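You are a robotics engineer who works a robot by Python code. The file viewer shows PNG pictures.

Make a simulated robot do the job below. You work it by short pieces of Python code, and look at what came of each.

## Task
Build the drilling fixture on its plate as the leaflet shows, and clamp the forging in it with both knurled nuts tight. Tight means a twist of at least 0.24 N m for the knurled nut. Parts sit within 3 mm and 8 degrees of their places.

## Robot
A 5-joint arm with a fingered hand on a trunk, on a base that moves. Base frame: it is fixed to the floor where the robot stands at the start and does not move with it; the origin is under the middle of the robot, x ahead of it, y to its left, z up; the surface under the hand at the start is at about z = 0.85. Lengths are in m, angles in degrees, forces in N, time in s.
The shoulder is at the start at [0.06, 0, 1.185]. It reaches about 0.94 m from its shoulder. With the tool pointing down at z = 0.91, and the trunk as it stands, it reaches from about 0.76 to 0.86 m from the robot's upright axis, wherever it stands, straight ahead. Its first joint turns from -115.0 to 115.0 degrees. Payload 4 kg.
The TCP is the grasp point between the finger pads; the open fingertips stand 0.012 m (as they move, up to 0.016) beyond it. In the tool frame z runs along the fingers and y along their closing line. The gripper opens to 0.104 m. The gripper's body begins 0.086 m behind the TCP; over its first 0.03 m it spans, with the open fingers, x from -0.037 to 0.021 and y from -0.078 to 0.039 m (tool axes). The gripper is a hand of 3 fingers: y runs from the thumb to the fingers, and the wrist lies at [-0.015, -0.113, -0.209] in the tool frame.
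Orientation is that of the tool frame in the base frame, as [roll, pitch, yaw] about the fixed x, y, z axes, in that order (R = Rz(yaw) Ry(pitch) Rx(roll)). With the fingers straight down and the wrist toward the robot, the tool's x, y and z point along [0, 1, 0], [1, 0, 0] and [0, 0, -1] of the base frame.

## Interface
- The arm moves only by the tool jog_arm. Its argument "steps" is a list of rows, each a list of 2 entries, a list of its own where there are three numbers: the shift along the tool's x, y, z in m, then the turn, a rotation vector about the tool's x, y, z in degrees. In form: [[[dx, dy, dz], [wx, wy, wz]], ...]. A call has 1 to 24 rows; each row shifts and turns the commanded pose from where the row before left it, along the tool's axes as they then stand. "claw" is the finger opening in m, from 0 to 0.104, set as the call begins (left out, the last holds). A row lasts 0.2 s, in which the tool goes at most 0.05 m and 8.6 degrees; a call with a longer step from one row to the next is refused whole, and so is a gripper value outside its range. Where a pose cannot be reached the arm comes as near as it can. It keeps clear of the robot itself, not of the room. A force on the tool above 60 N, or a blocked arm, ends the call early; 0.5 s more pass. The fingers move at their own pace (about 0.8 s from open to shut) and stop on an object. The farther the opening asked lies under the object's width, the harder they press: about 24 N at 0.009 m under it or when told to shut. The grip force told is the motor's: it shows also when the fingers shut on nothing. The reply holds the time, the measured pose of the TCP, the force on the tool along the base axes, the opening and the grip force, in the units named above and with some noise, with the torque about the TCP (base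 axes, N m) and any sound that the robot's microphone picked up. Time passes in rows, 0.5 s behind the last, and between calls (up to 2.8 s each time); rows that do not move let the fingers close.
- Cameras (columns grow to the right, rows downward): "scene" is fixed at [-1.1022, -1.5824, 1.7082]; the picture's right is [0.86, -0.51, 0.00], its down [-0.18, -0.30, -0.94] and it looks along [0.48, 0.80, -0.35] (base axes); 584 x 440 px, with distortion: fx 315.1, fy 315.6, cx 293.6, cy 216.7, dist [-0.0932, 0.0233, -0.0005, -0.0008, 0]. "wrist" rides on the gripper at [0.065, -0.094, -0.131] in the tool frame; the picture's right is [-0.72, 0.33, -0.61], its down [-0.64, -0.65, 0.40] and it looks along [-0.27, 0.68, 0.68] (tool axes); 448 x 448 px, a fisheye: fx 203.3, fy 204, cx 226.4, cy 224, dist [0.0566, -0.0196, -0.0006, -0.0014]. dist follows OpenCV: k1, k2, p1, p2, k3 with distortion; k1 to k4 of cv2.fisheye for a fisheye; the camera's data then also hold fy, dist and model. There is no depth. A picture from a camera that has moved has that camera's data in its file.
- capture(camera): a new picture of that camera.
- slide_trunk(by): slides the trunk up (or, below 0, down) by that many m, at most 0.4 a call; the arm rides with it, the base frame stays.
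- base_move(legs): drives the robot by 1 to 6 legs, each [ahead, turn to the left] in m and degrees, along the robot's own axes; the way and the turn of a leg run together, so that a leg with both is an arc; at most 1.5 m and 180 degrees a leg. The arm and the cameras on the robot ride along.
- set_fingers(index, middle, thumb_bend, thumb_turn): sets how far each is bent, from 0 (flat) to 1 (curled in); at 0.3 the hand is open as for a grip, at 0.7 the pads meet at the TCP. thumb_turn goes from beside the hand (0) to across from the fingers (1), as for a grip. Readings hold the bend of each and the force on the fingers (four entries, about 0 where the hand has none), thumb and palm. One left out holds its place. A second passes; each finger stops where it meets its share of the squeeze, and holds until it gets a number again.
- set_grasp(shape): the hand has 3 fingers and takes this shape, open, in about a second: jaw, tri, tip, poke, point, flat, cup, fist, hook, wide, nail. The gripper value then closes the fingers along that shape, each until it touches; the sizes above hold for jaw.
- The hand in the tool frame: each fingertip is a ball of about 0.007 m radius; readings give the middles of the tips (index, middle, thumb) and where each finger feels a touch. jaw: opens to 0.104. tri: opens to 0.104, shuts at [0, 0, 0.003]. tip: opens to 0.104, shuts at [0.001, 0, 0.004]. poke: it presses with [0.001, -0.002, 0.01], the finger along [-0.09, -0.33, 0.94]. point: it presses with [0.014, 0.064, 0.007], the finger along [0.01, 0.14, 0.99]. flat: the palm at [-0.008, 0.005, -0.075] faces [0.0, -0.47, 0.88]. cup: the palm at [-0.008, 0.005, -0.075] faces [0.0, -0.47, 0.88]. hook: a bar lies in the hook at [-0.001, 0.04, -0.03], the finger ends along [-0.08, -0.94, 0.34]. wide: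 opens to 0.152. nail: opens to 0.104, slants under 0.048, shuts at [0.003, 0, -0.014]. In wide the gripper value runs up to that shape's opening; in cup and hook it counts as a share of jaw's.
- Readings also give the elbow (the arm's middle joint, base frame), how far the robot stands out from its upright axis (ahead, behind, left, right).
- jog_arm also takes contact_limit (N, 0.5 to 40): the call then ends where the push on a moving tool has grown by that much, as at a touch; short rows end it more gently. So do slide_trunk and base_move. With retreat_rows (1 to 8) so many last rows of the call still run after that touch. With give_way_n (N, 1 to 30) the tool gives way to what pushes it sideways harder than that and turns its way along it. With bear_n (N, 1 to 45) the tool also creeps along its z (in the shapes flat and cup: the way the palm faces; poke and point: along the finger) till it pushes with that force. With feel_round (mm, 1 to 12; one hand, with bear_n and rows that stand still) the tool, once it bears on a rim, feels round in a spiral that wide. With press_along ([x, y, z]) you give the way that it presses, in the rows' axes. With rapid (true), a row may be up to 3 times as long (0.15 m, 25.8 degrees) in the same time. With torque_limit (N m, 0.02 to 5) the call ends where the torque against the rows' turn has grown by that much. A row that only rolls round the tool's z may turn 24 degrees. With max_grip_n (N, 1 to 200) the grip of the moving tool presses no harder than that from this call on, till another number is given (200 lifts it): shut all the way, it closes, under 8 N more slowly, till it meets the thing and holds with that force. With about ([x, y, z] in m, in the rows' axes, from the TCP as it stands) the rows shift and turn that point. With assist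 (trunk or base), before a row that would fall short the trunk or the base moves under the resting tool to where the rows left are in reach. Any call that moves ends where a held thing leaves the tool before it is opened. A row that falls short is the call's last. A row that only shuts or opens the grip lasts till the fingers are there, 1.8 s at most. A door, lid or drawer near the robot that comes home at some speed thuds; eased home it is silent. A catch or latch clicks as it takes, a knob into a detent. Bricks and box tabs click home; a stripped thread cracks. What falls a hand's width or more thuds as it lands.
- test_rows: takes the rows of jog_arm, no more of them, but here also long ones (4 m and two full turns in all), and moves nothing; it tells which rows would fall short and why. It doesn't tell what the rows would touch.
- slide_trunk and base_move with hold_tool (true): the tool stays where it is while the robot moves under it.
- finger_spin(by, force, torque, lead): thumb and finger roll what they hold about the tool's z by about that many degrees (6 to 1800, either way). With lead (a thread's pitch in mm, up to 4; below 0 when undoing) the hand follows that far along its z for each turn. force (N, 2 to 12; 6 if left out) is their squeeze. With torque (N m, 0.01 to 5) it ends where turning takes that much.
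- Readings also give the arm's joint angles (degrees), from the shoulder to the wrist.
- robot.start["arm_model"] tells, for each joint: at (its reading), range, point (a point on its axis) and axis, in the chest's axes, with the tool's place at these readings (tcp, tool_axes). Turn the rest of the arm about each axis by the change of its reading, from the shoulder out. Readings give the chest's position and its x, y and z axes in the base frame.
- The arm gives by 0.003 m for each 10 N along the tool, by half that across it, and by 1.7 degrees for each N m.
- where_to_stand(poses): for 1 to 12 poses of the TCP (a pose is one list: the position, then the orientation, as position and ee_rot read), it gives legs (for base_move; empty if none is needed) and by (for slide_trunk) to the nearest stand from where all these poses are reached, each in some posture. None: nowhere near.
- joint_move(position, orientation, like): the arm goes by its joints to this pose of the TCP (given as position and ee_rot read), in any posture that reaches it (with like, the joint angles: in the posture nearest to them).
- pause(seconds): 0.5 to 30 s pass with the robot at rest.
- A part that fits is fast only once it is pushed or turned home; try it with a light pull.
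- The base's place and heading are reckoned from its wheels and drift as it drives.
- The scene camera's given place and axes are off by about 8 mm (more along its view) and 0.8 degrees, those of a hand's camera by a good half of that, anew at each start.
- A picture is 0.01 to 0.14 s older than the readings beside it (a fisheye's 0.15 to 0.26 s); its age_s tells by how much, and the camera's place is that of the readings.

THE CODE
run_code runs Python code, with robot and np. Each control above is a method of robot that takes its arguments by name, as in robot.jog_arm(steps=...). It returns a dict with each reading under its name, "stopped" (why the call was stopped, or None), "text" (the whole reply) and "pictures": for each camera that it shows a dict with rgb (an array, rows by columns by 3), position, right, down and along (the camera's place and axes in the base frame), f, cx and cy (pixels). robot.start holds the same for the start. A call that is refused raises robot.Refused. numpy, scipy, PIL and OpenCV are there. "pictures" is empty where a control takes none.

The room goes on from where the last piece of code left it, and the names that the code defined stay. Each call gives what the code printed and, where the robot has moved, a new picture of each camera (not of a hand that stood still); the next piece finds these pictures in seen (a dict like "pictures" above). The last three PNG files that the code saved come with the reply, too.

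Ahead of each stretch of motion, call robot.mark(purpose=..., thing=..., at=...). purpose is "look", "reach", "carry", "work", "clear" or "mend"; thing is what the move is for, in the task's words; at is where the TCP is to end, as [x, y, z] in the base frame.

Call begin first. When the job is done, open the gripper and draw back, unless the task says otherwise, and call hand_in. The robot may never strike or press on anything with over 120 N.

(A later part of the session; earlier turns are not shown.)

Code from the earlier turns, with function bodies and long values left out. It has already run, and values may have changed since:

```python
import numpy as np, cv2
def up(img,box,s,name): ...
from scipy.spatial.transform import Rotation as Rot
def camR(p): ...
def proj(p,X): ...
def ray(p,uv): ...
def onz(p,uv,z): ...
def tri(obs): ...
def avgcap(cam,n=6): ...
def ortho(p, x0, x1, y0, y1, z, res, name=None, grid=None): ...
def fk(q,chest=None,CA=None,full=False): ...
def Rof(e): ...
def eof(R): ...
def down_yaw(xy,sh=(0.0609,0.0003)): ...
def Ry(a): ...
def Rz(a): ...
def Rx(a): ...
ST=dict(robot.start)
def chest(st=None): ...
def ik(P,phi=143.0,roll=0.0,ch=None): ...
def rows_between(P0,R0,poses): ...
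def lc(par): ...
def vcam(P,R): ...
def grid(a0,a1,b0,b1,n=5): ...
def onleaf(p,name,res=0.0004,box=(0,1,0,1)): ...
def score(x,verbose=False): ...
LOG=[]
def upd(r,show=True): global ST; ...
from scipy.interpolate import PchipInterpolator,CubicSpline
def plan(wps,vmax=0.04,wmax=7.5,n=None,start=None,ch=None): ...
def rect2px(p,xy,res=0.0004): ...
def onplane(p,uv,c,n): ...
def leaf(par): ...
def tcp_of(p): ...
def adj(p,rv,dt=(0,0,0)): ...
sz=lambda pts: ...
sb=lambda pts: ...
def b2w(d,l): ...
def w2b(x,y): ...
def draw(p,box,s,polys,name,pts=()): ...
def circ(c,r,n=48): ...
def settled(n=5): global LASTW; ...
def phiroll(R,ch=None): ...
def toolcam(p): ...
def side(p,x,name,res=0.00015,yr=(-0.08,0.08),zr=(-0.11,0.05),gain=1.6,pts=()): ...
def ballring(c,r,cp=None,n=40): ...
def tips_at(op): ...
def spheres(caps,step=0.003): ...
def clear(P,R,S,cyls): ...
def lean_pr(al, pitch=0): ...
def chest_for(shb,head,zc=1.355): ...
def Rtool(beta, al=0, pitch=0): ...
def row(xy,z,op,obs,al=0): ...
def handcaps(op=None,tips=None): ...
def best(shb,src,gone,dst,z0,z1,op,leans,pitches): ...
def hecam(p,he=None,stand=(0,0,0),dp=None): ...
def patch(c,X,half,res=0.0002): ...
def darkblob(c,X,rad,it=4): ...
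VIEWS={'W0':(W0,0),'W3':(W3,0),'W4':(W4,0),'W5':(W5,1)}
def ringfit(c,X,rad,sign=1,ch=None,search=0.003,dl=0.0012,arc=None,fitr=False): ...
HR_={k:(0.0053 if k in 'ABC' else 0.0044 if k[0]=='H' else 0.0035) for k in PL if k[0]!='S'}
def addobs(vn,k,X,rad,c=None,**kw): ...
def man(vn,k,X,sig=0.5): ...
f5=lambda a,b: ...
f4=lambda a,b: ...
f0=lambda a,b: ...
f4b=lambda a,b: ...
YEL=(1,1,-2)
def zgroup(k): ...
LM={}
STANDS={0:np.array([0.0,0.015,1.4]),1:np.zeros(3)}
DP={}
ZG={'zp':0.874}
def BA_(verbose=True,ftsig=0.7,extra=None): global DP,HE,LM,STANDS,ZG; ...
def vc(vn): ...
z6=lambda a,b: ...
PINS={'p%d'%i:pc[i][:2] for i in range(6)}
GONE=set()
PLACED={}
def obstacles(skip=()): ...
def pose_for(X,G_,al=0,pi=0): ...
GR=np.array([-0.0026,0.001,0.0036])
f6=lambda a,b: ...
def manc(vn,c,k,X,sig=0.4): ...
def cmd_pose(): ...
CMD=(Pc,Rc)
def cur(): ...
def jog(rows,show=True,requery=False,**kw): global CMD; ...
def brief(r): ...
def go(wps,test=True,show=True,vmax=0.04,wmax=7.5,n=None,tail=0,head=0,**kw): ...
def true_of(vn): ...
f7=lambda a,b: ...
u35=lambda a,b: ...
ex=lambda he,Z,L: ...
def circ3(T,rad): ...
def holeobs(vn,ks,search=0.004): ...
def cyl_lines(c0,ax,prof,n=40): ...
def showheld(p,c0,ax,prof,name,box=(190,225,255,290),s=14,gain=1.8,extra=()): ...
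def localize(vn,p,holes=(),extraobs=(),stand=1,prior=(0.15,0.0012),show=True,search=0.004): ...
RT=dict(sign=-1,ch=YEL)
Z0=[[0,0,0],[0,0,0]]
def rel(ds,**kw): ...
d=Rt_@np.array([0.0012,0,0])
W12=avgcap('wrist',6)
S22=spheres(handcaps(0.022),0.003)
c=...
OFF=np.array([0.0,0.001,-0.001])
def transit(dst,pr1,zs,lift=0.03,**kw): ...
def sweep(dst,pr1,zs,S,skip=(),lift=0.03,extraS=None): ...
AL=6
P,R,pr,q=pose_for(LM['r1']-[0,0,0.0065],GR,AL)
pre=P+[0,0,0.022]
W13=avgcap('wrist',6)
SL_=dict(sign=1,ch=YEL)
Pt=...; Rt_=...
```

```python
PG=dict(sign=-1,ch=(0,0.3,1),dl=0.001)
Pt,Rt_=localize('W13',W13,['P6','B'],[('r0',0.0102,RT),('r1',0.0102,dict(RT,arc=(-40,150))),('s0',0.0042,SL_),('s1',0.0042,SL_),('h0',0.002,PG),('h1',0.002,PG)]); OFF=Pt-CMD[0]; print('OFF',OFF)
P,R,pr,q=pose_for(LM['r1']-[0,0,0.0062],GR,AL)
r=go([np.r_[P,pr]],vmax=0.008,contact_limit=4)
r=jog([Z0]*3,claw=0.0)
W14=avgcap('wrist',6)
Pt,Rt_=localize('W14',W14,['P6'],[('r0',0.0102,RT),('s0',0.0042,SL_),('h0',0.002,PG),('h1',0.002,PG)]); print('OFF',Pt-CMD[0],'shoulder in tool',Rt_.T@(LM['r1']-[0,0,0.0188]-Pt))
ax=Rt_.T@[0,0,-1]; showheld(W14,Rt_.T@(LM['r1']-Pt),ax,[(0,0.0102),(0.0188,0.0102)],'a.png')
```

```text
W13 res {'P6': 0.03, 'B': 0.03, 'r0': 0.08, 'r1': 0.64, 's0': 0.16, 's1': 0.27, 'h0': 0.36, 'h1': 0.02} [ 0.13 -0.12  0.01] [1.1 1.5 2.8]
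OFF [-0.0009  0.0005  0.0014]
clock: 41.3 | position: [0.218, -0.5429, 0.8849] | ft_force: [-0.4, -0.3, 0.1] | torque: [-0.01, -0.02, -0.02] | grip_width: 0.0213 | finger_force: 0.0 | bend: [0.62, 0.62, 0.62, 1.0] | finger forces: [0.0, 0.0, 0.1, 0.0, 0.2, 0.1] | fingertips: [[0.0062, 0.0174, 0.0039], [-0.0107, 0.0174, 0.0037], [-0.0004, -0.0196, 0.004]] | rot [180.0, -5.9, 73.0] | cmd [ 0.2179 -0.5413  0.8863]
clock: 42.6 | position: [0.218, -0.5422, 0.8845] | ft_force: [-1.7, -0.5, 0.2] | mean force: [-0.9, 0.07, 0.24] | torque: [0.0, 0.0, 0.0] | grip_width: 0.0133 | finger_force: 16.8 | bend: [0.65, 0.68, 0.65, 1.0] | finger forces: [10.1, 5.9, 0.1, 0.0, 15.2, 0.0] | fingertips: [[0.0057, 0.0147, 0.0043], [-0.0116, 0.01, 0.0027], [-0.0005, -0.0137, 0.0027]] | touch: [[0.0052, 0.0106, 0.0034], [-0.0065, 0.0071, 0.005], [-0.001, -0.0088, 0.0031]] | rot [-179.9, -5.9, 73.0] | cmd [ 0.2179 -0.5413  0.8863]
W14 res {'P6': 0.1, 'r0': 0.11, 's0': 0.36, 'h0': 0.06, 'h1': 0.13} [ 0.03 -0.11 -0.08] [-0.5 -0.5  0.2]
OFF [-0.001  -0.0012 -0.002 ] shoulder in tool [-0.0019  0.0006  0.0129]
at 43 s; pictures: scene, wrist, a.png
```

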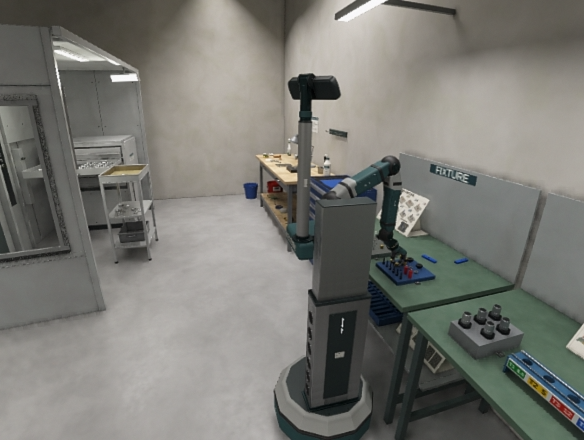

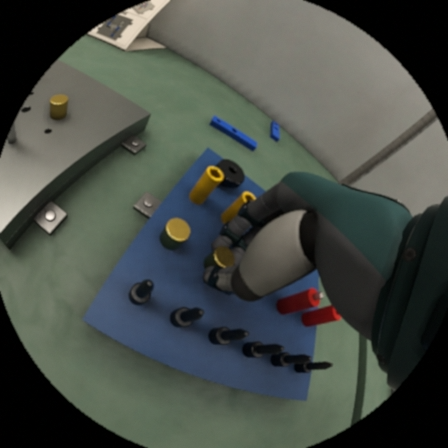

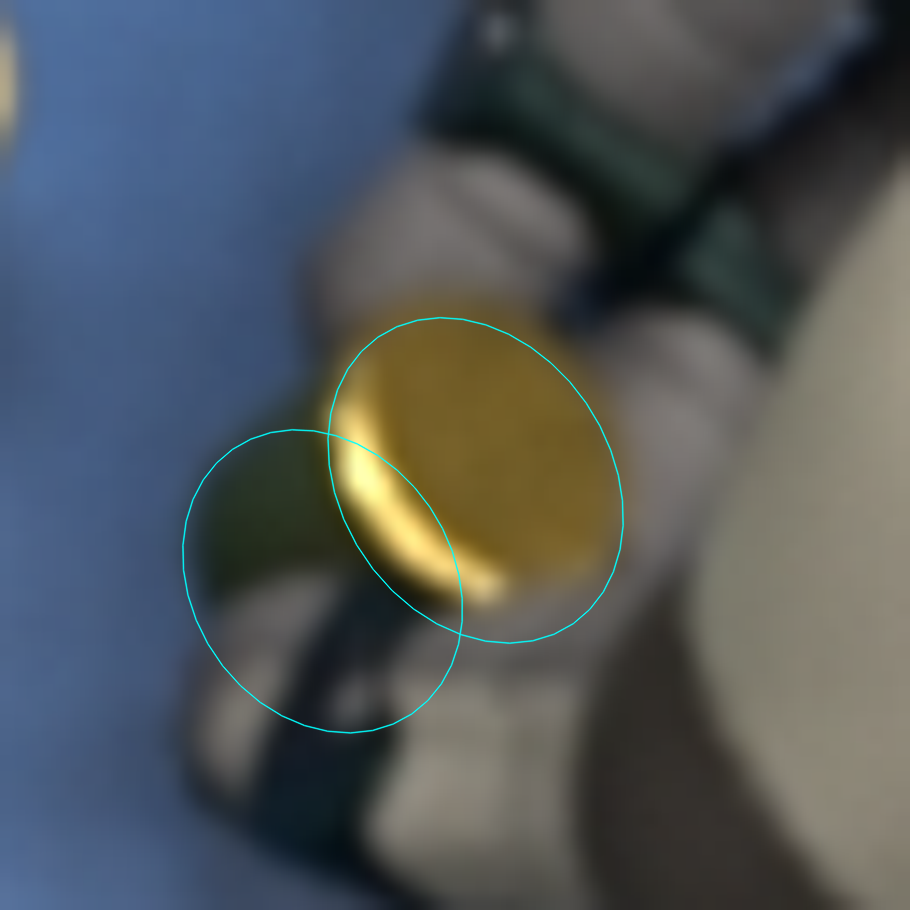

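```python
G=Rt_.T@(LM['r1']-[0,0,0.0188]-Pt)+[0,0.0006,0]; AX=ax.copy(); GONE.add('r1'); OFF=np.array([-0.0003,0.0,-0.001])
def heldS(G,ax,prof): return np.array([np.r_[G+ax*z,r_] for z,r_ in prof])
P1,R1,pr,q=pose_for(LM['B'],G,AL); pre=P1+[0,0,0.019]
print(sweep(pre,pr,0.965,spheres(handcaps(0.013)),[],lift=0.035,extraS=heldS(G,AX,[(0.008,.005),(-0.004,.0102)])))
robot.mark(purpose='carry',thing='rest button',at=P1.tolist())
r=transit(pre,pr,0.965,lift=0.035)
HS=['A','P1','P2','P3','P4','P5','HL']
Wa=avgcap('wrist',4); Pa,_=localize('W15',Wa,HS); print(Pa,tcp_of(Wa)[0])
upd(robot.pause(seconds=0.5),False); print(ST['position'],ST['clock'])
W15=avgcap('wrist',6); Pt,Rt_=localize('W15',W15,HS); print(Pt,tcp_of(W15)[0],'OFF',Pt-CMD[0],'hole in tool',Rt_.T@(LM['B']-Pt),'want',G+AX*0.019)
ring=(circ(LM['B'],0.0053)-Pt)@Rt_
showheld(W15,G,AX,[(-0.0188,0.0102),(0,0.0102),(0.012,0.005)],'a.png',extra=[(ring,(255,0,0))])
```

```text
(np.float64(8.4), 's1', 0)
clock: 45.5 | position: [0.2947, -0.2917, 0.9036] | ft_force: [-0.7, -0.3, -0.2] | torque: [0.03, 0.01, -0.04] | grip_width: 0.0115 | finger_force: 24.4 | bend: [0.65, 0.69, 0.65, 1.0] | finger forces: [18.1, 10.6, 0.1, 0.0, 21.1, 0.0] | fingertips: [[0.0041, 0.0134, 0.0042], [-0.0116, 0.01, 0.0027], [0.0009, -0.0126, 0.0023]] | touch: [[0.0035, 0.0106, 0.0038], [-0.0067, 0.0069, 0.0063], [0.0002, -0.009, 0.0031]] | rot [-180.0, -6.1, 100.8] | cmd [ 0.2947 -0.2911  0.909 ]
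W15 res {'A': 0.04, 'P1': 0.3, 'P2': 0.11, 'P3': 0.08, 'P4': 0.06, 'P5': 0.12, 'HL': 0.19} [-0.01  0.05  0.01] [-0.9  1.1  1.1]
[ 0.2944 -0.2909  0.9053] [ 0.2954 -0.292   0.9042]
[0.2948, -0.2917, 0.9037] 46.0
W15 res {'A': 0.13, 'P1': 0.07, 'P2': 0.03, 'P3': 0.22, 'P4': 0.08, 'P5': 0.23, 'HL': 0.13} [ 0.02 -0.03 -0.01] [-1.1  1.8 -0.9]
[ 0.2943 -0.2903  0.9034] [ 0.2954 -0.2921  0.9042] OFF [-0.0004  0.0007 -0.0056] hole in tool [-0.0042  0.0012  0.0271] want [-0.0039  0.0012  0.0318]
at 46 s; pictures: scene, wrist, a.png
```

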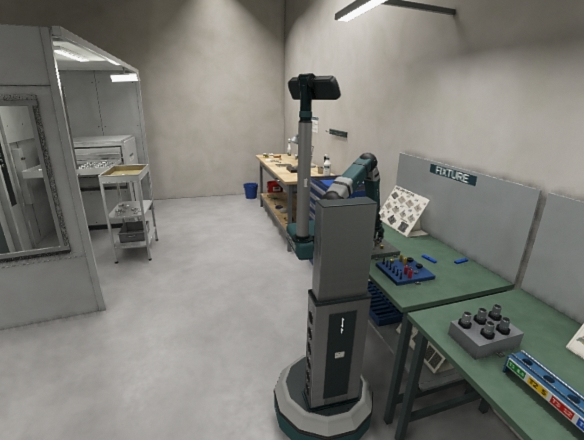

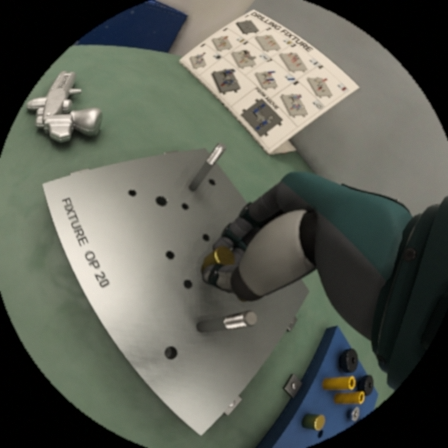

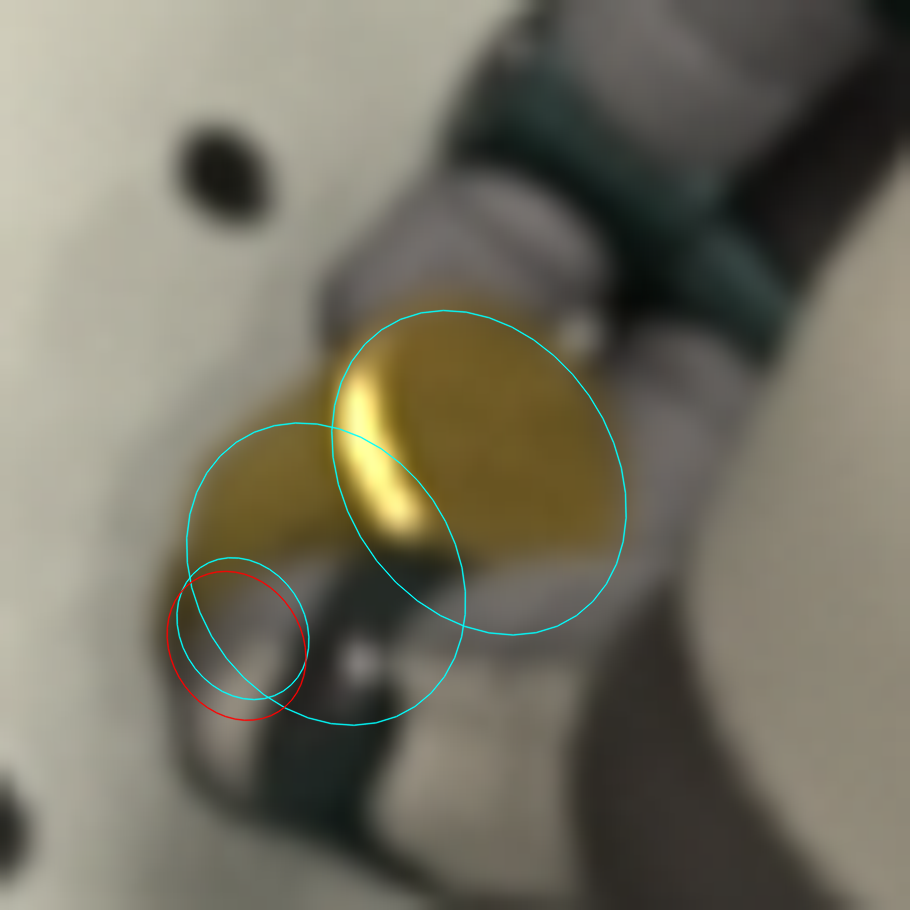

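```python
Pc,Rc=cmd_pose(); print(Pc,eof(Rc),CMD[0],eof(CMD[1]),eof(Rt_),'manifold',eof(ik(Pc,*phiroll(Rc))[1]),ST['joint angles'],ik(Pc,*phiroll(Rc))[0])
for L in LOG[-16:]:
    Pf,Rf=fk(L['joint angles'],np.array(L['chest position']),L['chest axes']); print(L['clock'],L['position'],(Pf-L['position']).round(4),L['chest position'],L['chest axes'][2],L['robot x, y, heading'])
```

```text
[ 0.295  -0.2914  0.9087] [179.9995  -6.0008 101.1135] [ 0.2947 -0.2911  0.909 ] [179.9928  -6.0035 101.1019] [-179.8891   -6.1108  100.8492] manifold [179.9995  -6.0008 101.0613] [55.8, 56.3, 0.0, 107.6, 0.0, -21.4, 10.1] [ 55.7094  55.6529   0.     108.0807   0.     -21.159    9.901 ]
10.3 [0.4714, -0.0006, 1.0874] [-0.0006  0.      0.0001] [-0.0007, 0.0003, 1.2846] [0.0, 0.0001, 1.0] [0.0022, -0.0002, -0.0]
13.7 [0.2288, -0.4153, 1.0691] [-0.0003  0.0001  0.0008] [-0.0007, -0.0, 1.2846] [0.0, -0.0001, 1.0] [0.0022, -0.0002, -0.0]
19.8 [0.221, -0.438, 1.0696] [ 0.0003 -0.0016 -0.0005] [-0.2388, -0.5493, 1.2845] [0.0002, 0.0004, 1.0] [-0.239, -0.5511, 74.8]
23.8 [0.2129, -0.587, 0.9345] [0.0005 0.0008 0.0001] [-0.2384, -0.549, 1.2845] [-0.0001, 0.0, 1.0] [-0.239, -0.5511, 74.9]
26.8 [0.2111, -0.5852, 0.8837] [-0.0007  0.0006  0.0001] [-0.2384, -0.549, 1.2845] [-0.0001, 0.0, 1.0] [-0.239, -0.5511, 74.9]
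28.1 [0.2052, -0.5825, 0.8869] [ 0.0016 -0.0002  0.0005] [-0.2381, -0.549, 1.2845] [0.0001, 0.0, 1.0] [-0.239, -0.5511, 74.9]
30.8 [0.3028, -0.3331, 0.922] [ 0.0001 -0.0008 -0.0006] [-0.2382, -0.5489, 1.2845] [0.0001, 0.0, 1.0] [-0.239, -0.5511, 74.9]
32.7 [0.305, -0.3319, 0.9055] [ 0.0005  0.0006 -0.0017] [-0.2384, -0.5491, 1.2845] [-0.0001, -0.0001, 1.0] [-0.239, -0.5511, 74.9]
35.1 [0.3056, -0.3338, 0.8911] [0.0005 0.0008 0.001 ] [-0.2383, -0.5487, 1.2845] [0.0, 0.0002, 1.0] [-0.239, -0.5511, 74.9]
36.4 [0.3061, -0.3337, 0.8923] [-0.0006  0.0008 -0.0012] [-0.2387, -0.5487, 1.2845] [-0.0004, 0.0002, 1.0] [-0.239, -0.5511, 74.9]
37.2 [0.3054, -0.3339, 0.8903] [0.0005 0.0014 0.0005] [-0.2382, -0.5491, 1.2844] [0.0001, 0.0, 1.0] [-0.239, -0.5511, 74.8]
39.6 [0.2155, -0.5428, 0.9097] [-0.      0.0007 -0.0011] [-0.2383, -0.5492, 1.2845] [0.0, -0.0002, 1.0] [-0.239, -0.5511, 74.9]
41.3 [0.218, -0.5429, 0.8849] [0.0007 0.0004 0.0004] [-0.2382, -0.549, 1.2845] [0.0001, 0.0, 1.0] [-0.239, -0.5511, 74.9]
42.6 [0.218, -0.5422, 0.8845] [-0.0004 -0.0002  0.0006] [-0.2384, -0.5491, 1.2845] [-0.0001, -0.0001, 1.0] [-0.239, -0.5511, 74.9]
45.5 [0.2947, -0.2917, 0.9036] [ 0.0011 -0.0002  0.0013] [-0.2382, -0.5491, 1.2845] [0.0001, -0.0001, 1.0] [-0.239, -0.5511, 74.9]
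46.0 [0.2948, -0.2917, 0.9037] [ 0.0015 -0.      0.0013] [-0.2381, -0.549, 1.2845] [0.0001, 0.0, 1.0] [-0.239, -0.5511, 74.9]
at 46 s; pictures: scene, wrist
```

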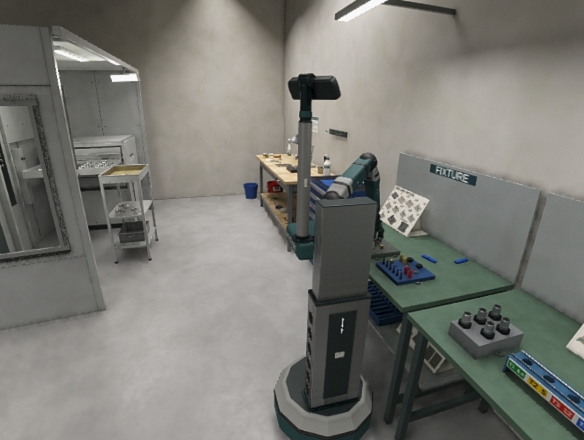

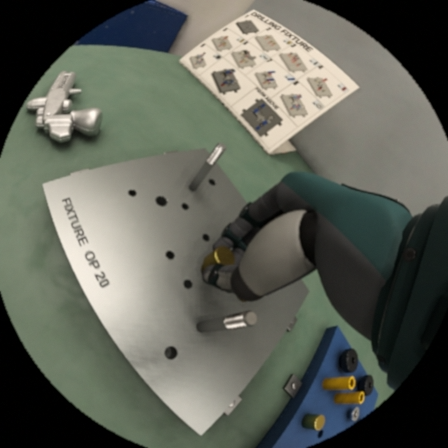

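```python
CMD=(Pc,Rc)
def plan(wps,vmax=0.04,wmax=7.5,n=None,start=None,ch=None):
    P0,R0,ph,ro=start or cur()
    W=np.array([np.r_[P0,ph,ro]]+[np.r_[w_[:3],(w_[3] if len(w_)>3 else 143.),(w_[4] if len(w_)>4 else 0.)] for w_ in map(np.asarray,wps)])
    sc=np.array([1/vmax]*3+[1/wmax]*2); s=np.r_[0,np.cumsum(np.maximum(np.linalg.norm(np.diff(W,axis=0)*sc,axis=1),1e-3)**.75)]
    f=PchipInterpolator(s,W,axis=0); ss=np.linspace(0,s[-1],400); D=f(ss); Rs=[ik(d[:3],d[3],d[4],ch)[1] for d in D]
    dr=np.degrees((Rot.from_matrix(Rs[:-1]).inv()*Rot.from_matrix(Rs[1:])).magnitude())
    c=np.r_[0,np.cumsum(np.maximum(np.maximum(np.linalg.norm(np.diff(D[:,:3],axis=0),axis=1)/vmax,dr/wmax),1e-9))]
    def prof(n):
        upv=np.r_[.25,.55,.8,np.ones(200)][:n]; dn=np.r_[.07,.18,.35,.55,.78,np.ones(200)][:n][::-1]
        return np.minimum(upv,dn) if vmax>0.016 else np.ones(n)
    if n is None:
        n=1
        while prof(n).sum()<c[-1]: n+=1
    vv=prof(n); t=np.cumsum(vv)/vv.sum()*c[-1]
    D=f(np.interp(t,c,ss)); poses=[]; qs=[]
    for d in D:
        q,R,ok=ik(d[:3],d[3],d[4],ch); qs.append(q)
        if not ok: print('IK out of range',d,q.round(1))
        poses.append((d[:3],R))
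    return rows_between(P0,R0,poses),poses,np.array(qs)
def look(vn,holes=(),extra=(),wait=0.5,n=6,**kw):
    global Pt,Rt_
    if wait: upd(robot.pause(seconds=wait),False)
    p=avgcap('wrist',n); Pt,Rt_=localize(vn,p,holes,extra,**kw); print('true',Pt,'OFF',((Pt-CMD[0])*1e3).round(1),'F',ST['ft_force']); return p
d=Rt_@np.array([-0.0018,0,0]); d[2]=0
r=rel([d,[0,0,-0.001]]+[[0,0,-0.003]]*7,contact_limit=7)
W16=look('W16',HS); print('hole in tool',Rt_.T@(LM['B']-Pt),'seat',G)
ring=(circ(LM['B'],0.0053)-Pt)@Rt_
showheld(W16,G,AX,[(-0.0188,0.0102),(0,0.0102),(0.012,0.005)],'a.png',extra=[(ring,(255,0,0))])
```

```text
clock: 48.6 | position: [0.2959, -0.294, 0.8905] | ft_force: [-0.8, -0.5, 0.9] | torque: [-0.02, -0.03, 0.0] | grip_width: 0.0103 | finger_force: 24.1 | bend: [0.66, 0.68, 0.65, 1.0] | finger forces: [16.2, 6.6, 0.0, 0.0, 20.6, 0.0] | fingertips: [[0.0088, 0.0128, 0.004], [-0.0122, 0.0099, 0.0039], [-0.0033, -0.0136, 0.0018]] | touch: [[0.0064, 0.0089, 0.0032], [-0.0076, 0.007, 0.0055], [-0.0016, -0.0086, 0.0021]] | stopped in row 9: the force on the tool changed by as much as was asked; the commanded pose now lies on the row's line, as far along as the tool got | rot [179.9, -6.1, 100.8] | cmd [ 0.2955 -0.2933  0.8895]
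W16 res {'A': 0.09, 'P1': 0.13, 'P2': 0.13, 'P3': 0.14, 'P4': 0.06, 'P5': 0.12, 'HL': 0.13} [-0.04  0.03 -0.04] [-2.2  2.1 -1.2]
true [ 0.2944 -0.2918  0.8896] OFF [-1.1  1.6  0.1] F [0.0, -0.8, 0.9]
hole in tool [-0.0012  0.0013  0.0136] seat [-0.0019  0.0012  0.0129]
at 49 s; pictures: scene, wrist, a.png
```

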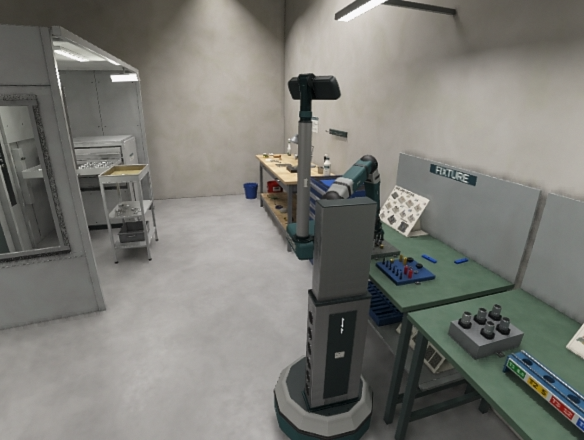

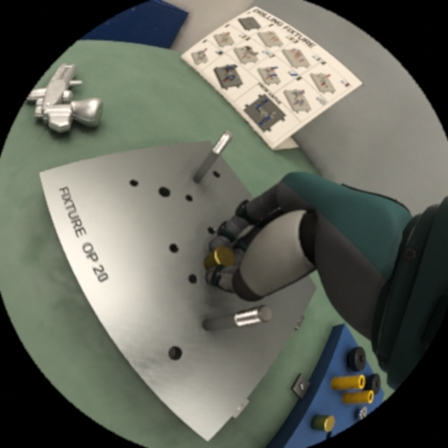

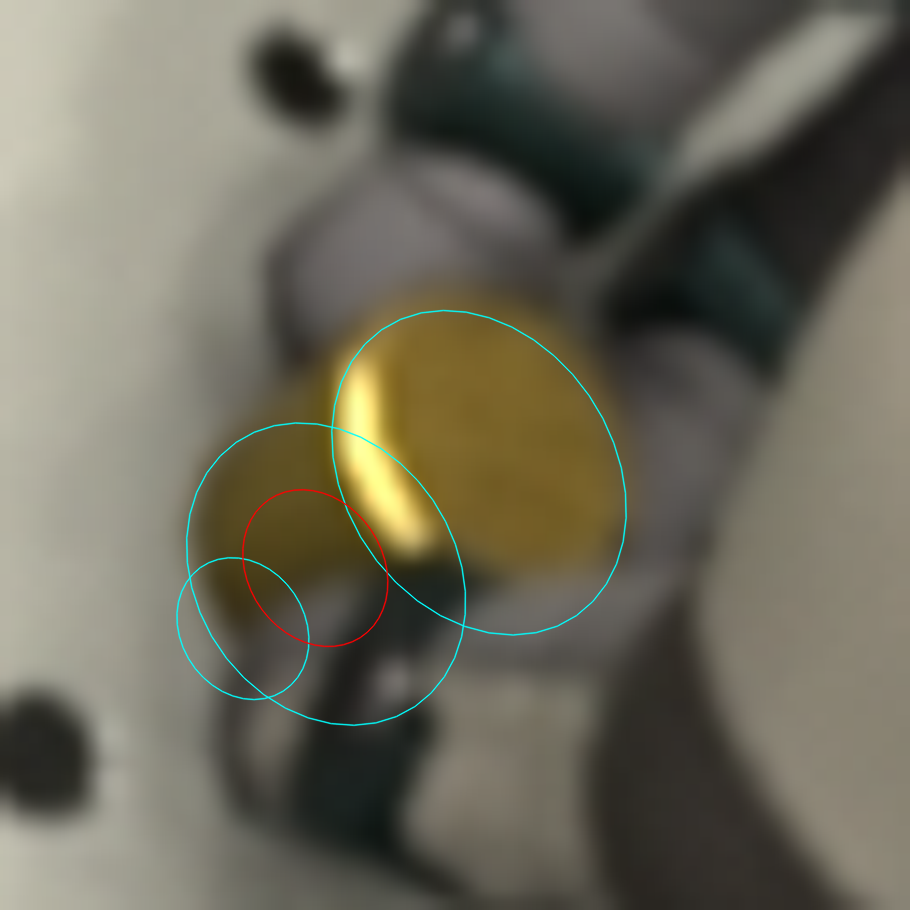

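```python
PLACED['B']=(0.0102,0.019); OFF=np.array([-0.0006,0.0,-0.001])
AL=-8; P,R,pr,q=pose_for(LM['r0']-[0,0,0.0062],GR,AL); pre=P+[0,0,0.022]
print(sweep(pre,pr,0.955,S22,['B','r0'],lift=0.05))
robot.mark(purpose='clear',thing='rest button',at=(Pt+[0,0,0.05]).tolist())
r=rel([[0,0,0],[0,0,0.001]],claw=0.022,show=False)
robot.mark(purpose='reach',thing='rest button',at=P.tolist())
r=transit(pre,pr,0.955,lift=0.05)
W17=look('W17',['P6'],[('r0',0.0102,dict(RT,arc=(-40,150))),('s0',0.0042,SL_),('h1',0.002,PG)]); print('err',pre-Pt)
draw(vc('W17'),(0,40,340,400),3,[(circ(LM[k]+[0,0,0.0188],0.0102),(0,255,255)) for k in 'BC'],'a.png',[(np.array(list(LM.values())),(255,0,255))])
```

```text
(np.float64(4.9), 'SRt', 1)
clock: 53.4 | position: [0.2269, -0.495, 0.9089] | ft_force: [0.0, 0.3, -0.1] | torque: [0.01, -0.01, 0.03] | grip_width: 0.0221 | finger_force: 0.0 | bend: [0.62, 0.62, 0.61, 1.0] | finger forces: [0.0, 0.0, 0.0, 0.0, 0.0, 0.0] | fingertips: [[0.0066, 0.018, 0.0042], [-0.0116, 0.0174, 0.004], [0.0001, -0.0186, 0.0031]] | rot [-179.9, 7.9, 98.9] | cmd [ 0.2268 -0.497   0.91  ]
W17 res {'P6': 0.19, 'r0': 0.08, 's0': 1.6, 'h1': 0.65} [ 0.02 -0.13 -0.06] [-0.6 -0.5 -0.3]
true [ 0.2251 -0.4967  0.9097] OFF [-1.7  0.3 -0.3] F [-0.6, -0.1, 0.6]
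err [ 0.0011 -0.0003 -0.0007]
at 54 s; pictures: scene, wrist, a.png
```

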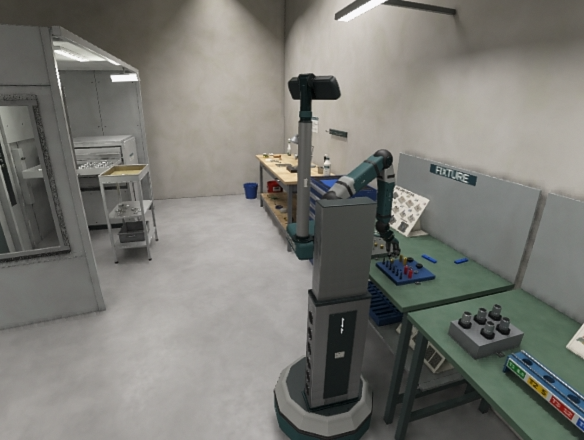

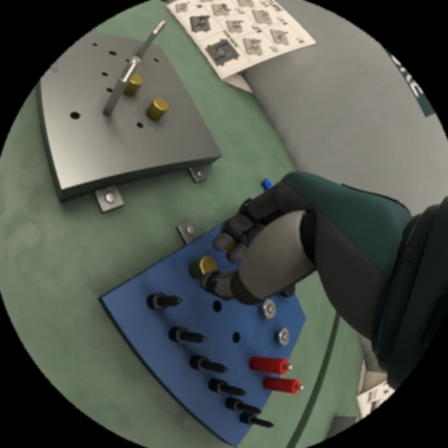

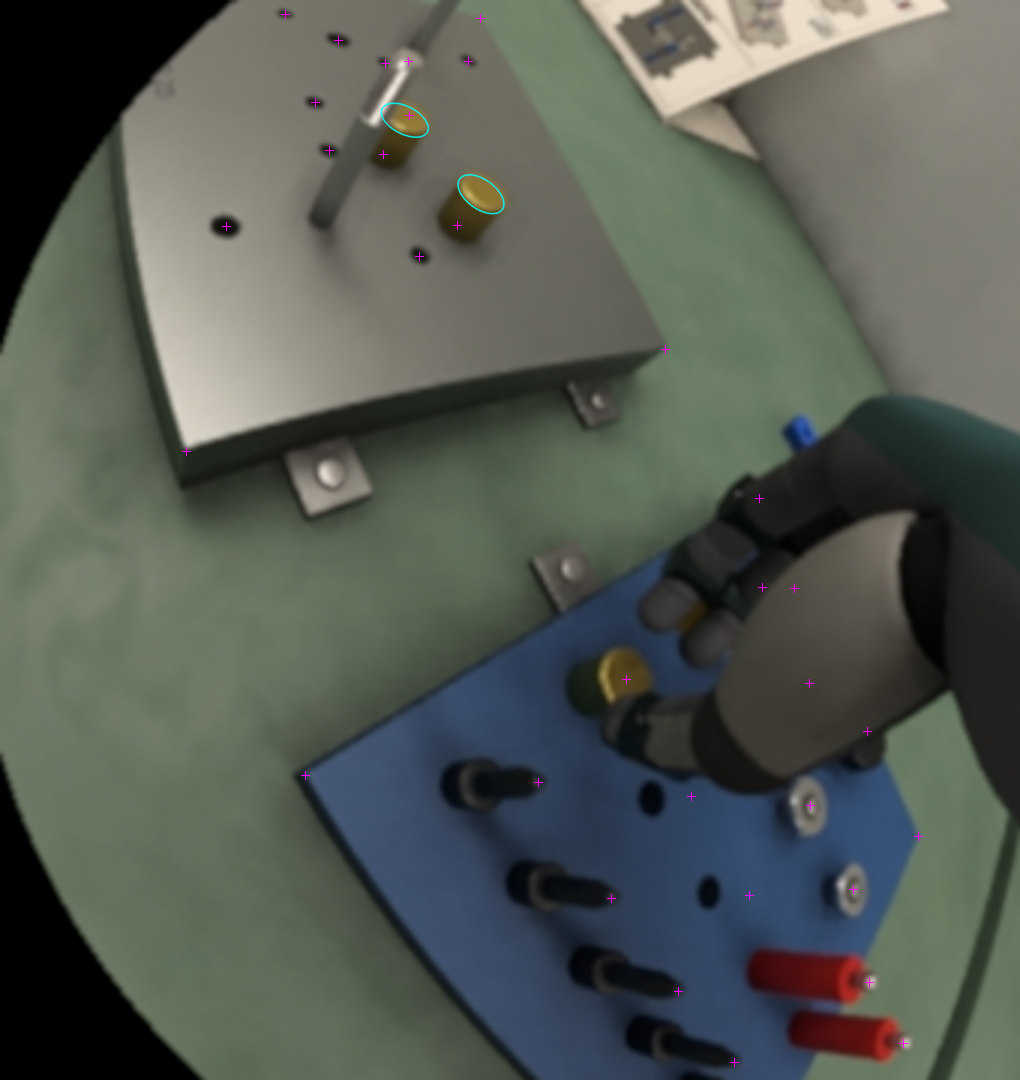

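```python
def trayhole(k,src,rad):
    LM[k]=np.r_[LM[src][:2],ZG['zt']]; FEAT[k]=(rad,dict(sign=1,ch=(0.3,0.5,1)))
FEAT={k:(HR_[k],{}) for k in HR_}
FEAT.update(s0=(0.0042,SL_),s1=(0.0042,SL_),h0=(0.002,PG),h1=(0.002,PG),w0=(0.0115,dict(sign=-1,ch=(1,.5,0))),w1=(0.0115,dict(sign=-1,ch=(1,.5,0))))
trayhole('tr1','r1',0.0056); trayhole('tr2','r2',0.0056)
for k in 'BC': FEAT.pop(k); LM['R'+k]=LM[k]+[0,0,0.0188]
def visible(c,P,R,k,rad,held=None):
    X=LM[k]+np.array([[0,0,0],[rad*1.5,0,0],[-rad*1.5,0,0],[0,rad*1.5,0],[0,-rad*1.5,0]]); uv=proj(c,X)
    if (np.hypot(uv[:,0]-226,uv[:,1]-224)>226).any() or (uv<3).any() or (uv>444).any(): return False
    d=X[0]-c['position']
    if -d[2]/np.linalg.norm(d)<0.38: return False
    if cv2.pointPolygonTest(np.array([(280,170),(350,175),(448,185),(448,448),(385,400),(365,335),(310,285),(250,310),(230,290)],np.float32),tuple(map(float,uv[0])),True)>-4: return False
    S=spheres(handcaps(tips=ST['fingertips']),0.004); S[:,3]+=0.0015
    if held is not None: S=np.r_[S,held]
    Cs=P+S[:,:3]@R.T; rs=S[:,3]; ob=obstacles([k])
    for nm,(x,y,r_,z1) in ob.items():
        zz=np.arange(z1,ZG['zt'],-0.003); Cs=np.r_[Cs,np.c_[np.full(len(zz),x),np.full(len(zz),y),zz-min(r_,0.004)]]; rs=np.r_[rs,np.full(len(zz),r_)]
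    for x in X:
        d=x-c['position']; L=np.linalg.norm(d); d/=L; t=np.clip((Cs-c['position'])@d,0,L-0.003)
        if (np.linalg.norm(c['position']+t[:,None]*d-Cs,axis=1)<rs).any(): return False
    return True
STAND=1
def look(vn,wait=0.5,n=6,held=None,p=None,prior=(0.15,0.0012),search=0.004):
    global Pt,Rt_
    if wait: upd(robot.pause(seconds=wait),False)
    p=p or avgcap('wrist',n); VIEWS[vn]=(p,STAND); DP[vn]=np.zeros(6); c=vc(vn); P,R=true_of(vn)
    ex_=[(k,rad,kw) for k,(rad,kw) in FEAT.items() if visible(c,P,R,k,rad,held)]
    Pt,Rt_=localize(vn,p,(),ex_,stand=STAND,prior=prior,search=search); print('true',Pt,'OFF',((Pt-toMap(CMD[0]))*1e3).round(1),'F',ST['ft_force']); return p
def toMap(P): s=STANDS[STAND]; return Rz(s[2])@P+[s[0],s[1],0]
look('W17',wait=0,p=W17); OFF=Pt-CMD[0]
P,R,pr,q=pose_for(LM['r0']-[0,0,0.0065],GR,AL)
r=go([np.r_[P,pr]],vmax=0.008,contact_limit=4)
r=jog([Z0]*3,claw=0.0,max_grip_n=12)
W18=look('W18',wait=0); G=Rt_.T@(LM['r0']-[0,0,0.0188]-Pt); AX=Rt_.T@[0,0,-1]; print('shoulder in tool',G)
showheld(W18,G,AX,[(0,0.0102),(-0.0188,0.0102)],'a.png')
```

```text
W17 res {'HL': 0.21, 'HR': 0.17, 'A': 0.16, 'P1': 0.1, 'P4': 0.04, 'P5': 0.16, 'P6': 0.31, 'h0': 0.66, 'h1': 0.65, 'w0': 0.66, 'w1': 0.35, 'tr1': 0.16, 'tr2': 0.29} [ 0.01 -0.12 -0.1 ] [-0.4 -0.6 -0.4]
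true [ 0.2252 -0.4968  0.9097] OFF [-1.6  0.2 -0.3] F [-0.6, -0.1, 0.6]
clock: 55.2 | position: [0.2264, -0.4976, 0.887] | ft_force: [0.4, -0.2, 0.4] | torque: [0.01, 0.01, 0.0] | grip_width: 0.0221 | finger_force: 0.1 | bend: [0.62, 0.62, 0.61, 1.0] | finger forces: [0.1, 0.0, 0.0, 0.0, 0.1, 0.1] | fingertips: [[0.0066, 0.018, 0.0042], [-0.0116, 0.0174, 0.004], [0.0001, -0.0186, 0.0031]] | rot [-179.8, 8.0, 98.8] | cmd [ 0.2278 -0.4972  0.8871]
clock: 56.5 | position: [0.2264, -0.4976, 0.8871] | ft_force: [0.1, 0.0, -0.9] | mean force: [-0.14, 0.25, 0.2] | torque: [-0.01, 0.03, -0.01] | grip_width: 0.0146 | finger_force: 9.5 | bend: [0.65, 0.66, 0.64, 1.0] | finger forces: [4.8, 3.1, 0.0, 0.1, 7.8, 0.0] | fingertips: [[0.0055, 0.0144, 0.0045], [-0.0108, 0.0119, 0.0043], [-0.0001, -0.0143, 0.0013]] | touch: [[0.0046, 0.0098, 0.0035], [-0.0087, 0.0085, 0.0024], [0.0005, -0.0093, 0.0034]] | rot [-179.9, 8.0, 98.8] | cmd [ 0.2278 -0.4972  0.8871]
W18 res {'HR': 0.13, 'A': 0.11, 'P4': 0.06, 'P5': 0.19, 'P6': 0.36, 'h0': 1.36, 'w0': 0.46, 'w1': 0.3, 'tr1': 0.07, 'tr2': 0.36} [-0.12 -0.14  0.02] [-1.6  0.2 -0.3]
true [ 0.2258 -0.4981  0.8872] OFF [-1.9 -0.9  0.1] F [0.1, 0.0, -0.9]
shoulder in tool [0.0003 0.0015 0.0161]
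at 56 s; pictures: scene, wrist, a.png
```

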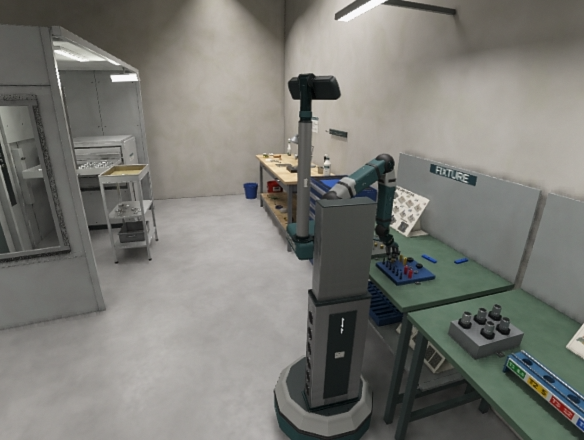

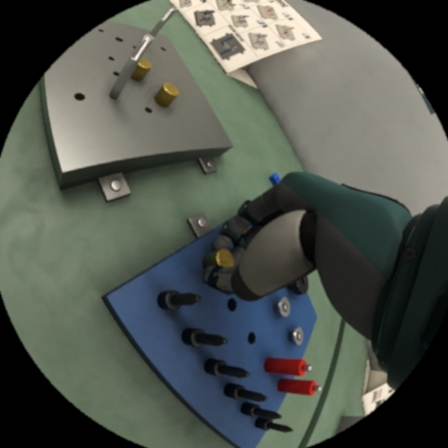

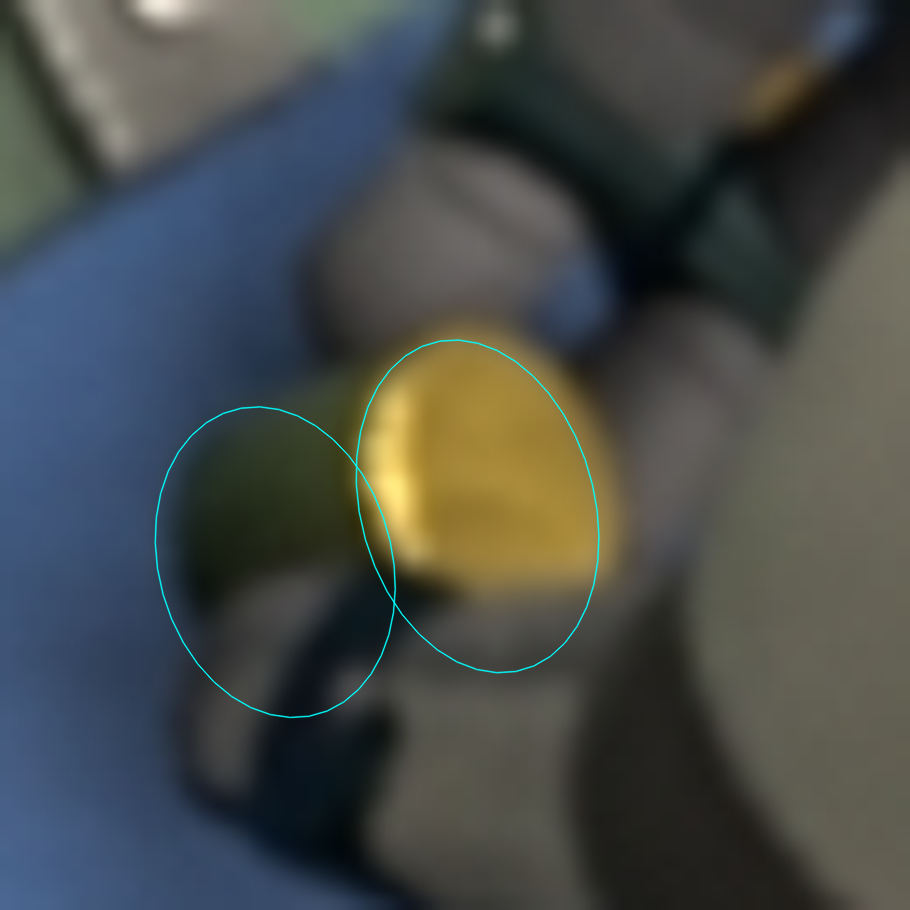

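```python
GONE.add('r0'); trayhole('tr0','r0',0.0056); OFF=np.array([-0.001,0.0,-0.001]); G=G+[-0.0004,0.0002,-0.0005]
HSp=heldS(G,AX,[(0.008,.005),(-0.004,.0102),(-0.01,.0102)])
P1,R1,pr,q=pose_for(LM['A'],G,AL); pre=P1+[0,0,0.019]
print(sweep(pre,pr,0.985,spheres(handcaps(0.013)),[],lift=0.04,extraS=HSp))
robot.mark(purpose='carry',thing='rest button',at=P1.tolist())
r=transit(pre,pr,0.985,lift=0.04)
W19=look('W19',held=HSp); print('hole in tool',Rt_.T@(LM['A']-Pt),'want',G+AX*0.019)
ring=(circ(LM['A'],0.0053)-Pt)@Rt_
showheld(W19,G,AX,[(-0.0188,0.0102),(0,0.0102),(0.012,0.005)],'a.png',extra=[(ring,(255,0,0))])
```

```text
(np.float64(8.0), 's0', 0)
clock: 60.0 | position: [0.3143, -0.2079, 0.9092] | ft_force: [0.1, -0.9, -0.5] | torque: [-0.01, 0.03, -0.02] | grip_width: 0.013 | finger_force: 12.0 | bend: [0.65, 0.66, 0.65, 1.0] | finger forces: [6.9, 5.3, 0.0, 0.1, 10.4, 0.1] | fingertips: [[0.0055, 0.0144, 0.0045], [-0.0108, 0.0119, 0.0043], [-0.0008, -0.0135, 0.0027]] | touch: [[0.0027, 0.0099, 0.0037], [-0.0082, 0.008, 0.0046], [-0.0016, -0.0085, 0.0023]] | rot [179.8, 7.8, 127.3] | cmd [ 0.3142 -0.2097  0.9114]
W19 res {'HR': 0.38, 'P1': 0.15, 'P3': 0.13, 'P4': 0.05, 'P5': 0.32, 'P6': 0.14} [ 0.06  0.02 -0.05] [-1.7  1.4 -3. ]
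true [ 0.3122 -0.2076  0.9077] OFF [-2.   2.1 -3.6] F [-0.3, 1.2, -0.4]
hole in tool [-0.0001  0.0013  0.0321] want [0.0026 0.0017 0.0344]
at 61 s; pictures: scene, wrist, a.png
```

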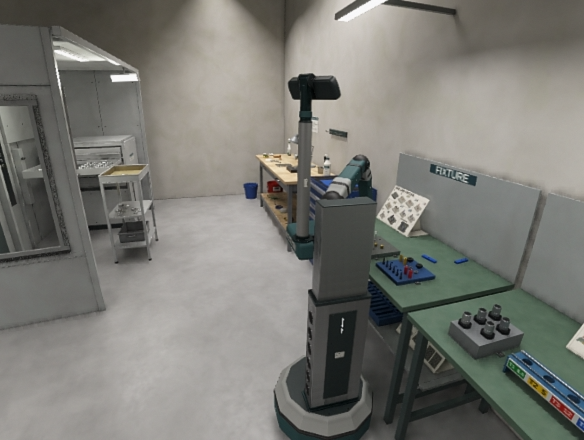

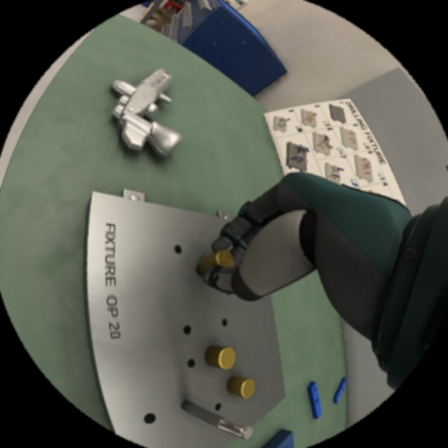

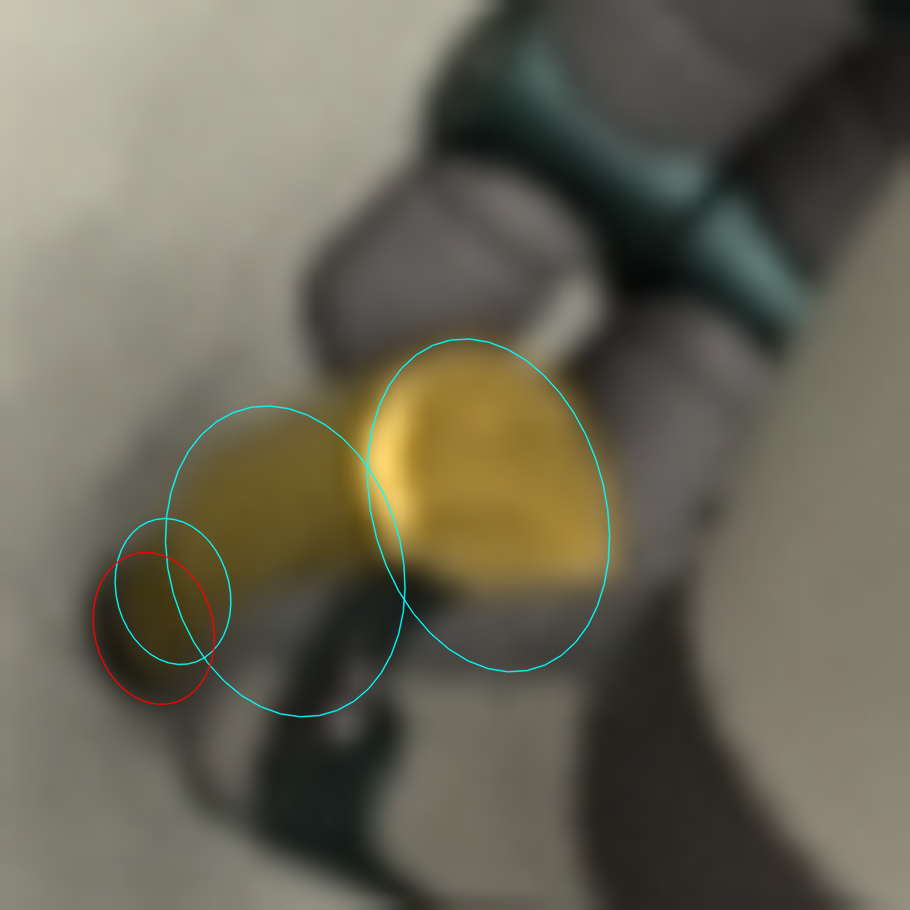

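```python
d=Rt_@np.array([-0.0016,0.0005,0]); d[2]=0
r=rel([d+[0,0,-0.001]]+[[0,0,-0.003]]*8,contact_limit=7)
W20=look('W20',held=HSp); print('hole in tool',Rt_.T@(LM['A']-Pt),'seat',G)
ring=(circ(LM['A'],0.0053)-Pt)@Rt_
showheld(W20,G,AX,[(-0.0188,0.0102),(0,0.0102),(0.012,0.005)],'a.png',extra=[(ring,(255,0,0))])
```

```text
clock: 62.9 | position: [0.3147, -0.2103, 0.8931] | ft_force: [-0.3, -0.9, 2.1] | torque: [0.01, -0.01, 0.0] | grip_width: 0.0131 | finger_force: 11.9 | bend: [0.66, 0.66, 0.65, 1.0] | finger forces: [7.0, 5.7, 0.1, 0.0, 11.0, 0.1] | fingertips: [[0.0053, 0.0136, 0.0035], [-0.0108, 0.0119, 0.0043], [-0.0008, -0.0135, 0.0027]] | touch: [[0.0029, 0.0096, 0.004], [-0.0076, 0.0076, 0.0047], [-0.0022, -0.009, 0.0027]] | stopped in row 9: the force on the tool changed by as much as was asked; the commanded pose now lies on the row's line, as far along as the tool got | rot [179.6, 8.0, 127.1] | cmd [ 0.3148 -0.2106  0.8931]
W20 res {'HR': 0.26, 'P1': 0.24, 'P3': 0.1, 'P4': 0.18, 'P5': 0.2, 'P6': 0.08} [-0.01  0.05 -0.04] [-1.9  1.9 -2.8]
true [ 0.3137 -0.2084  0.8914] OFF [-1.1  2.2 -1.6] F [0.7, -1.1, 1.0]
hole in tool [-0.0009  0.0005  0.0158] seat [-0.0001  0.0017  0.0156]
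at 63 s; pictures: scene, wrist, a.png
```

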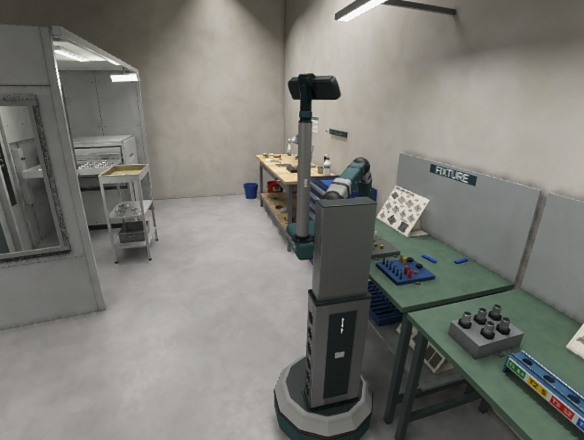

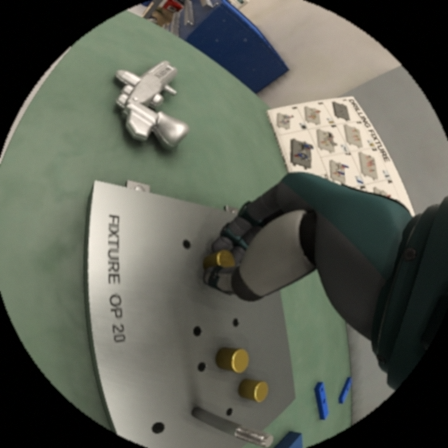

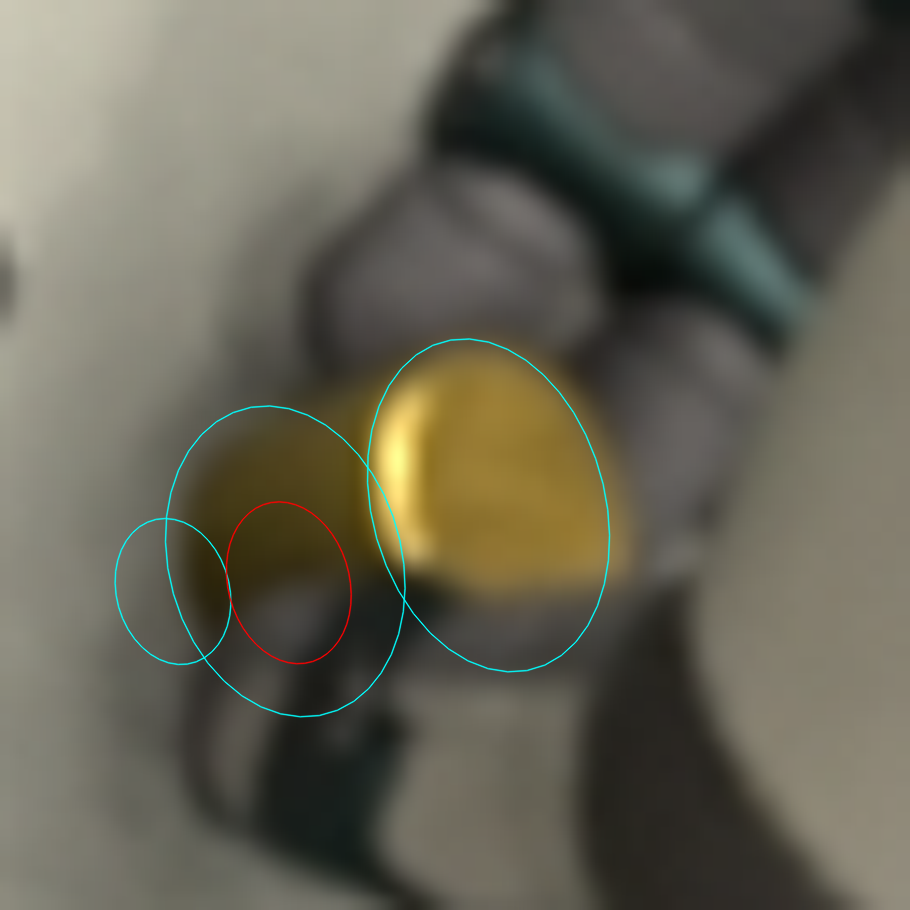

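```python
PLACED['A']=(0.0102,0.019); FEAT.pop('A'); OFF=np.array([-0.001,0.001,-0.001])
P0=CMD[0]+OFF; up1=np.r_[P0[:2],0.955]; T=np.r_[P0[:2]+0.18*(LM['q0'][:2]-P0[:2]),0.985]
robot.mark(purpose='clear',thing='rest button',at=T.tolist())
r=rel([[0,0,0],[0,0,0.001]],claw=0.022,show=False)
r=go([np.r_[up1,lean_pr(AL)],np.r_[T,143,0]],show=False)
robot.mark(purpose='reach',thing='locating pin',at=np.r_[LM['q0'][:2],0.903].tolist())
r=upd(robot.set_grasp(shape='tip'))
W21=look('W21',wait=0)
up(W21['rgb'],(150,150,350,350),5,'a.png')
```

```text
clock: 67.4
position: [0.2893, -0.2598, 0.985]
ee_rot: [-179.8, 0.2, 112.8]
ft_force: [-0.2, 0.0, -0.1]
torque: [0.02, -0.01, 0.01]
grip_width: 0.091
finger_force: 0.0
shape: tip
bend: [0.31, 0.91, 0.35, 0.98]
finger forces: [0.0, 0.0, 0.0, 0.0, 0.0, 0.1]
fingertips: [[0.0007, 0.0576, 0.002], [-0.01, -0.0031, -0.0453], [0.0003, -0.0581, 0.0026]]
joint angles: [52.0, 44.6, 0.0, 110.1, 0.0, -11.5, -0.3]
elbow: [0.0215, -0.3879, 1.4999]
trunk travel left (down, up): [-0.798, 0.192]
robot x, y, heading: [-0.239, -0.5511, 74.9]
stands out: [0.465, 0.286, 0.326, 0.491]
chest position: [-0.2382, -0.549, 1.2845]
chest axes: [[0.2645, 0.9644, 0.0], [-0.9644, 0.2645, 0.0001], [0.0001, 0.0, 1.0]]
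W21 res {'HL': 0.21, 'HR': 0.01, 'P1': 0.14, 'P2': 0.13, 'P3': 0.18, 'P4': 0.14, 'P5': 0.26, 's0': 0.27, 's1': 0.06, 'tr0': 0.26} [-0.16  0.06 -0.  ] [-2.1  1.  -0.3]
true [ 0.289  -0.2588  0.9845] OFF [-0.4  1.7 -1.5] F [-0.2, 0.0, -0.1]
at 68 s; pictures: scene, wrist, a.png
```

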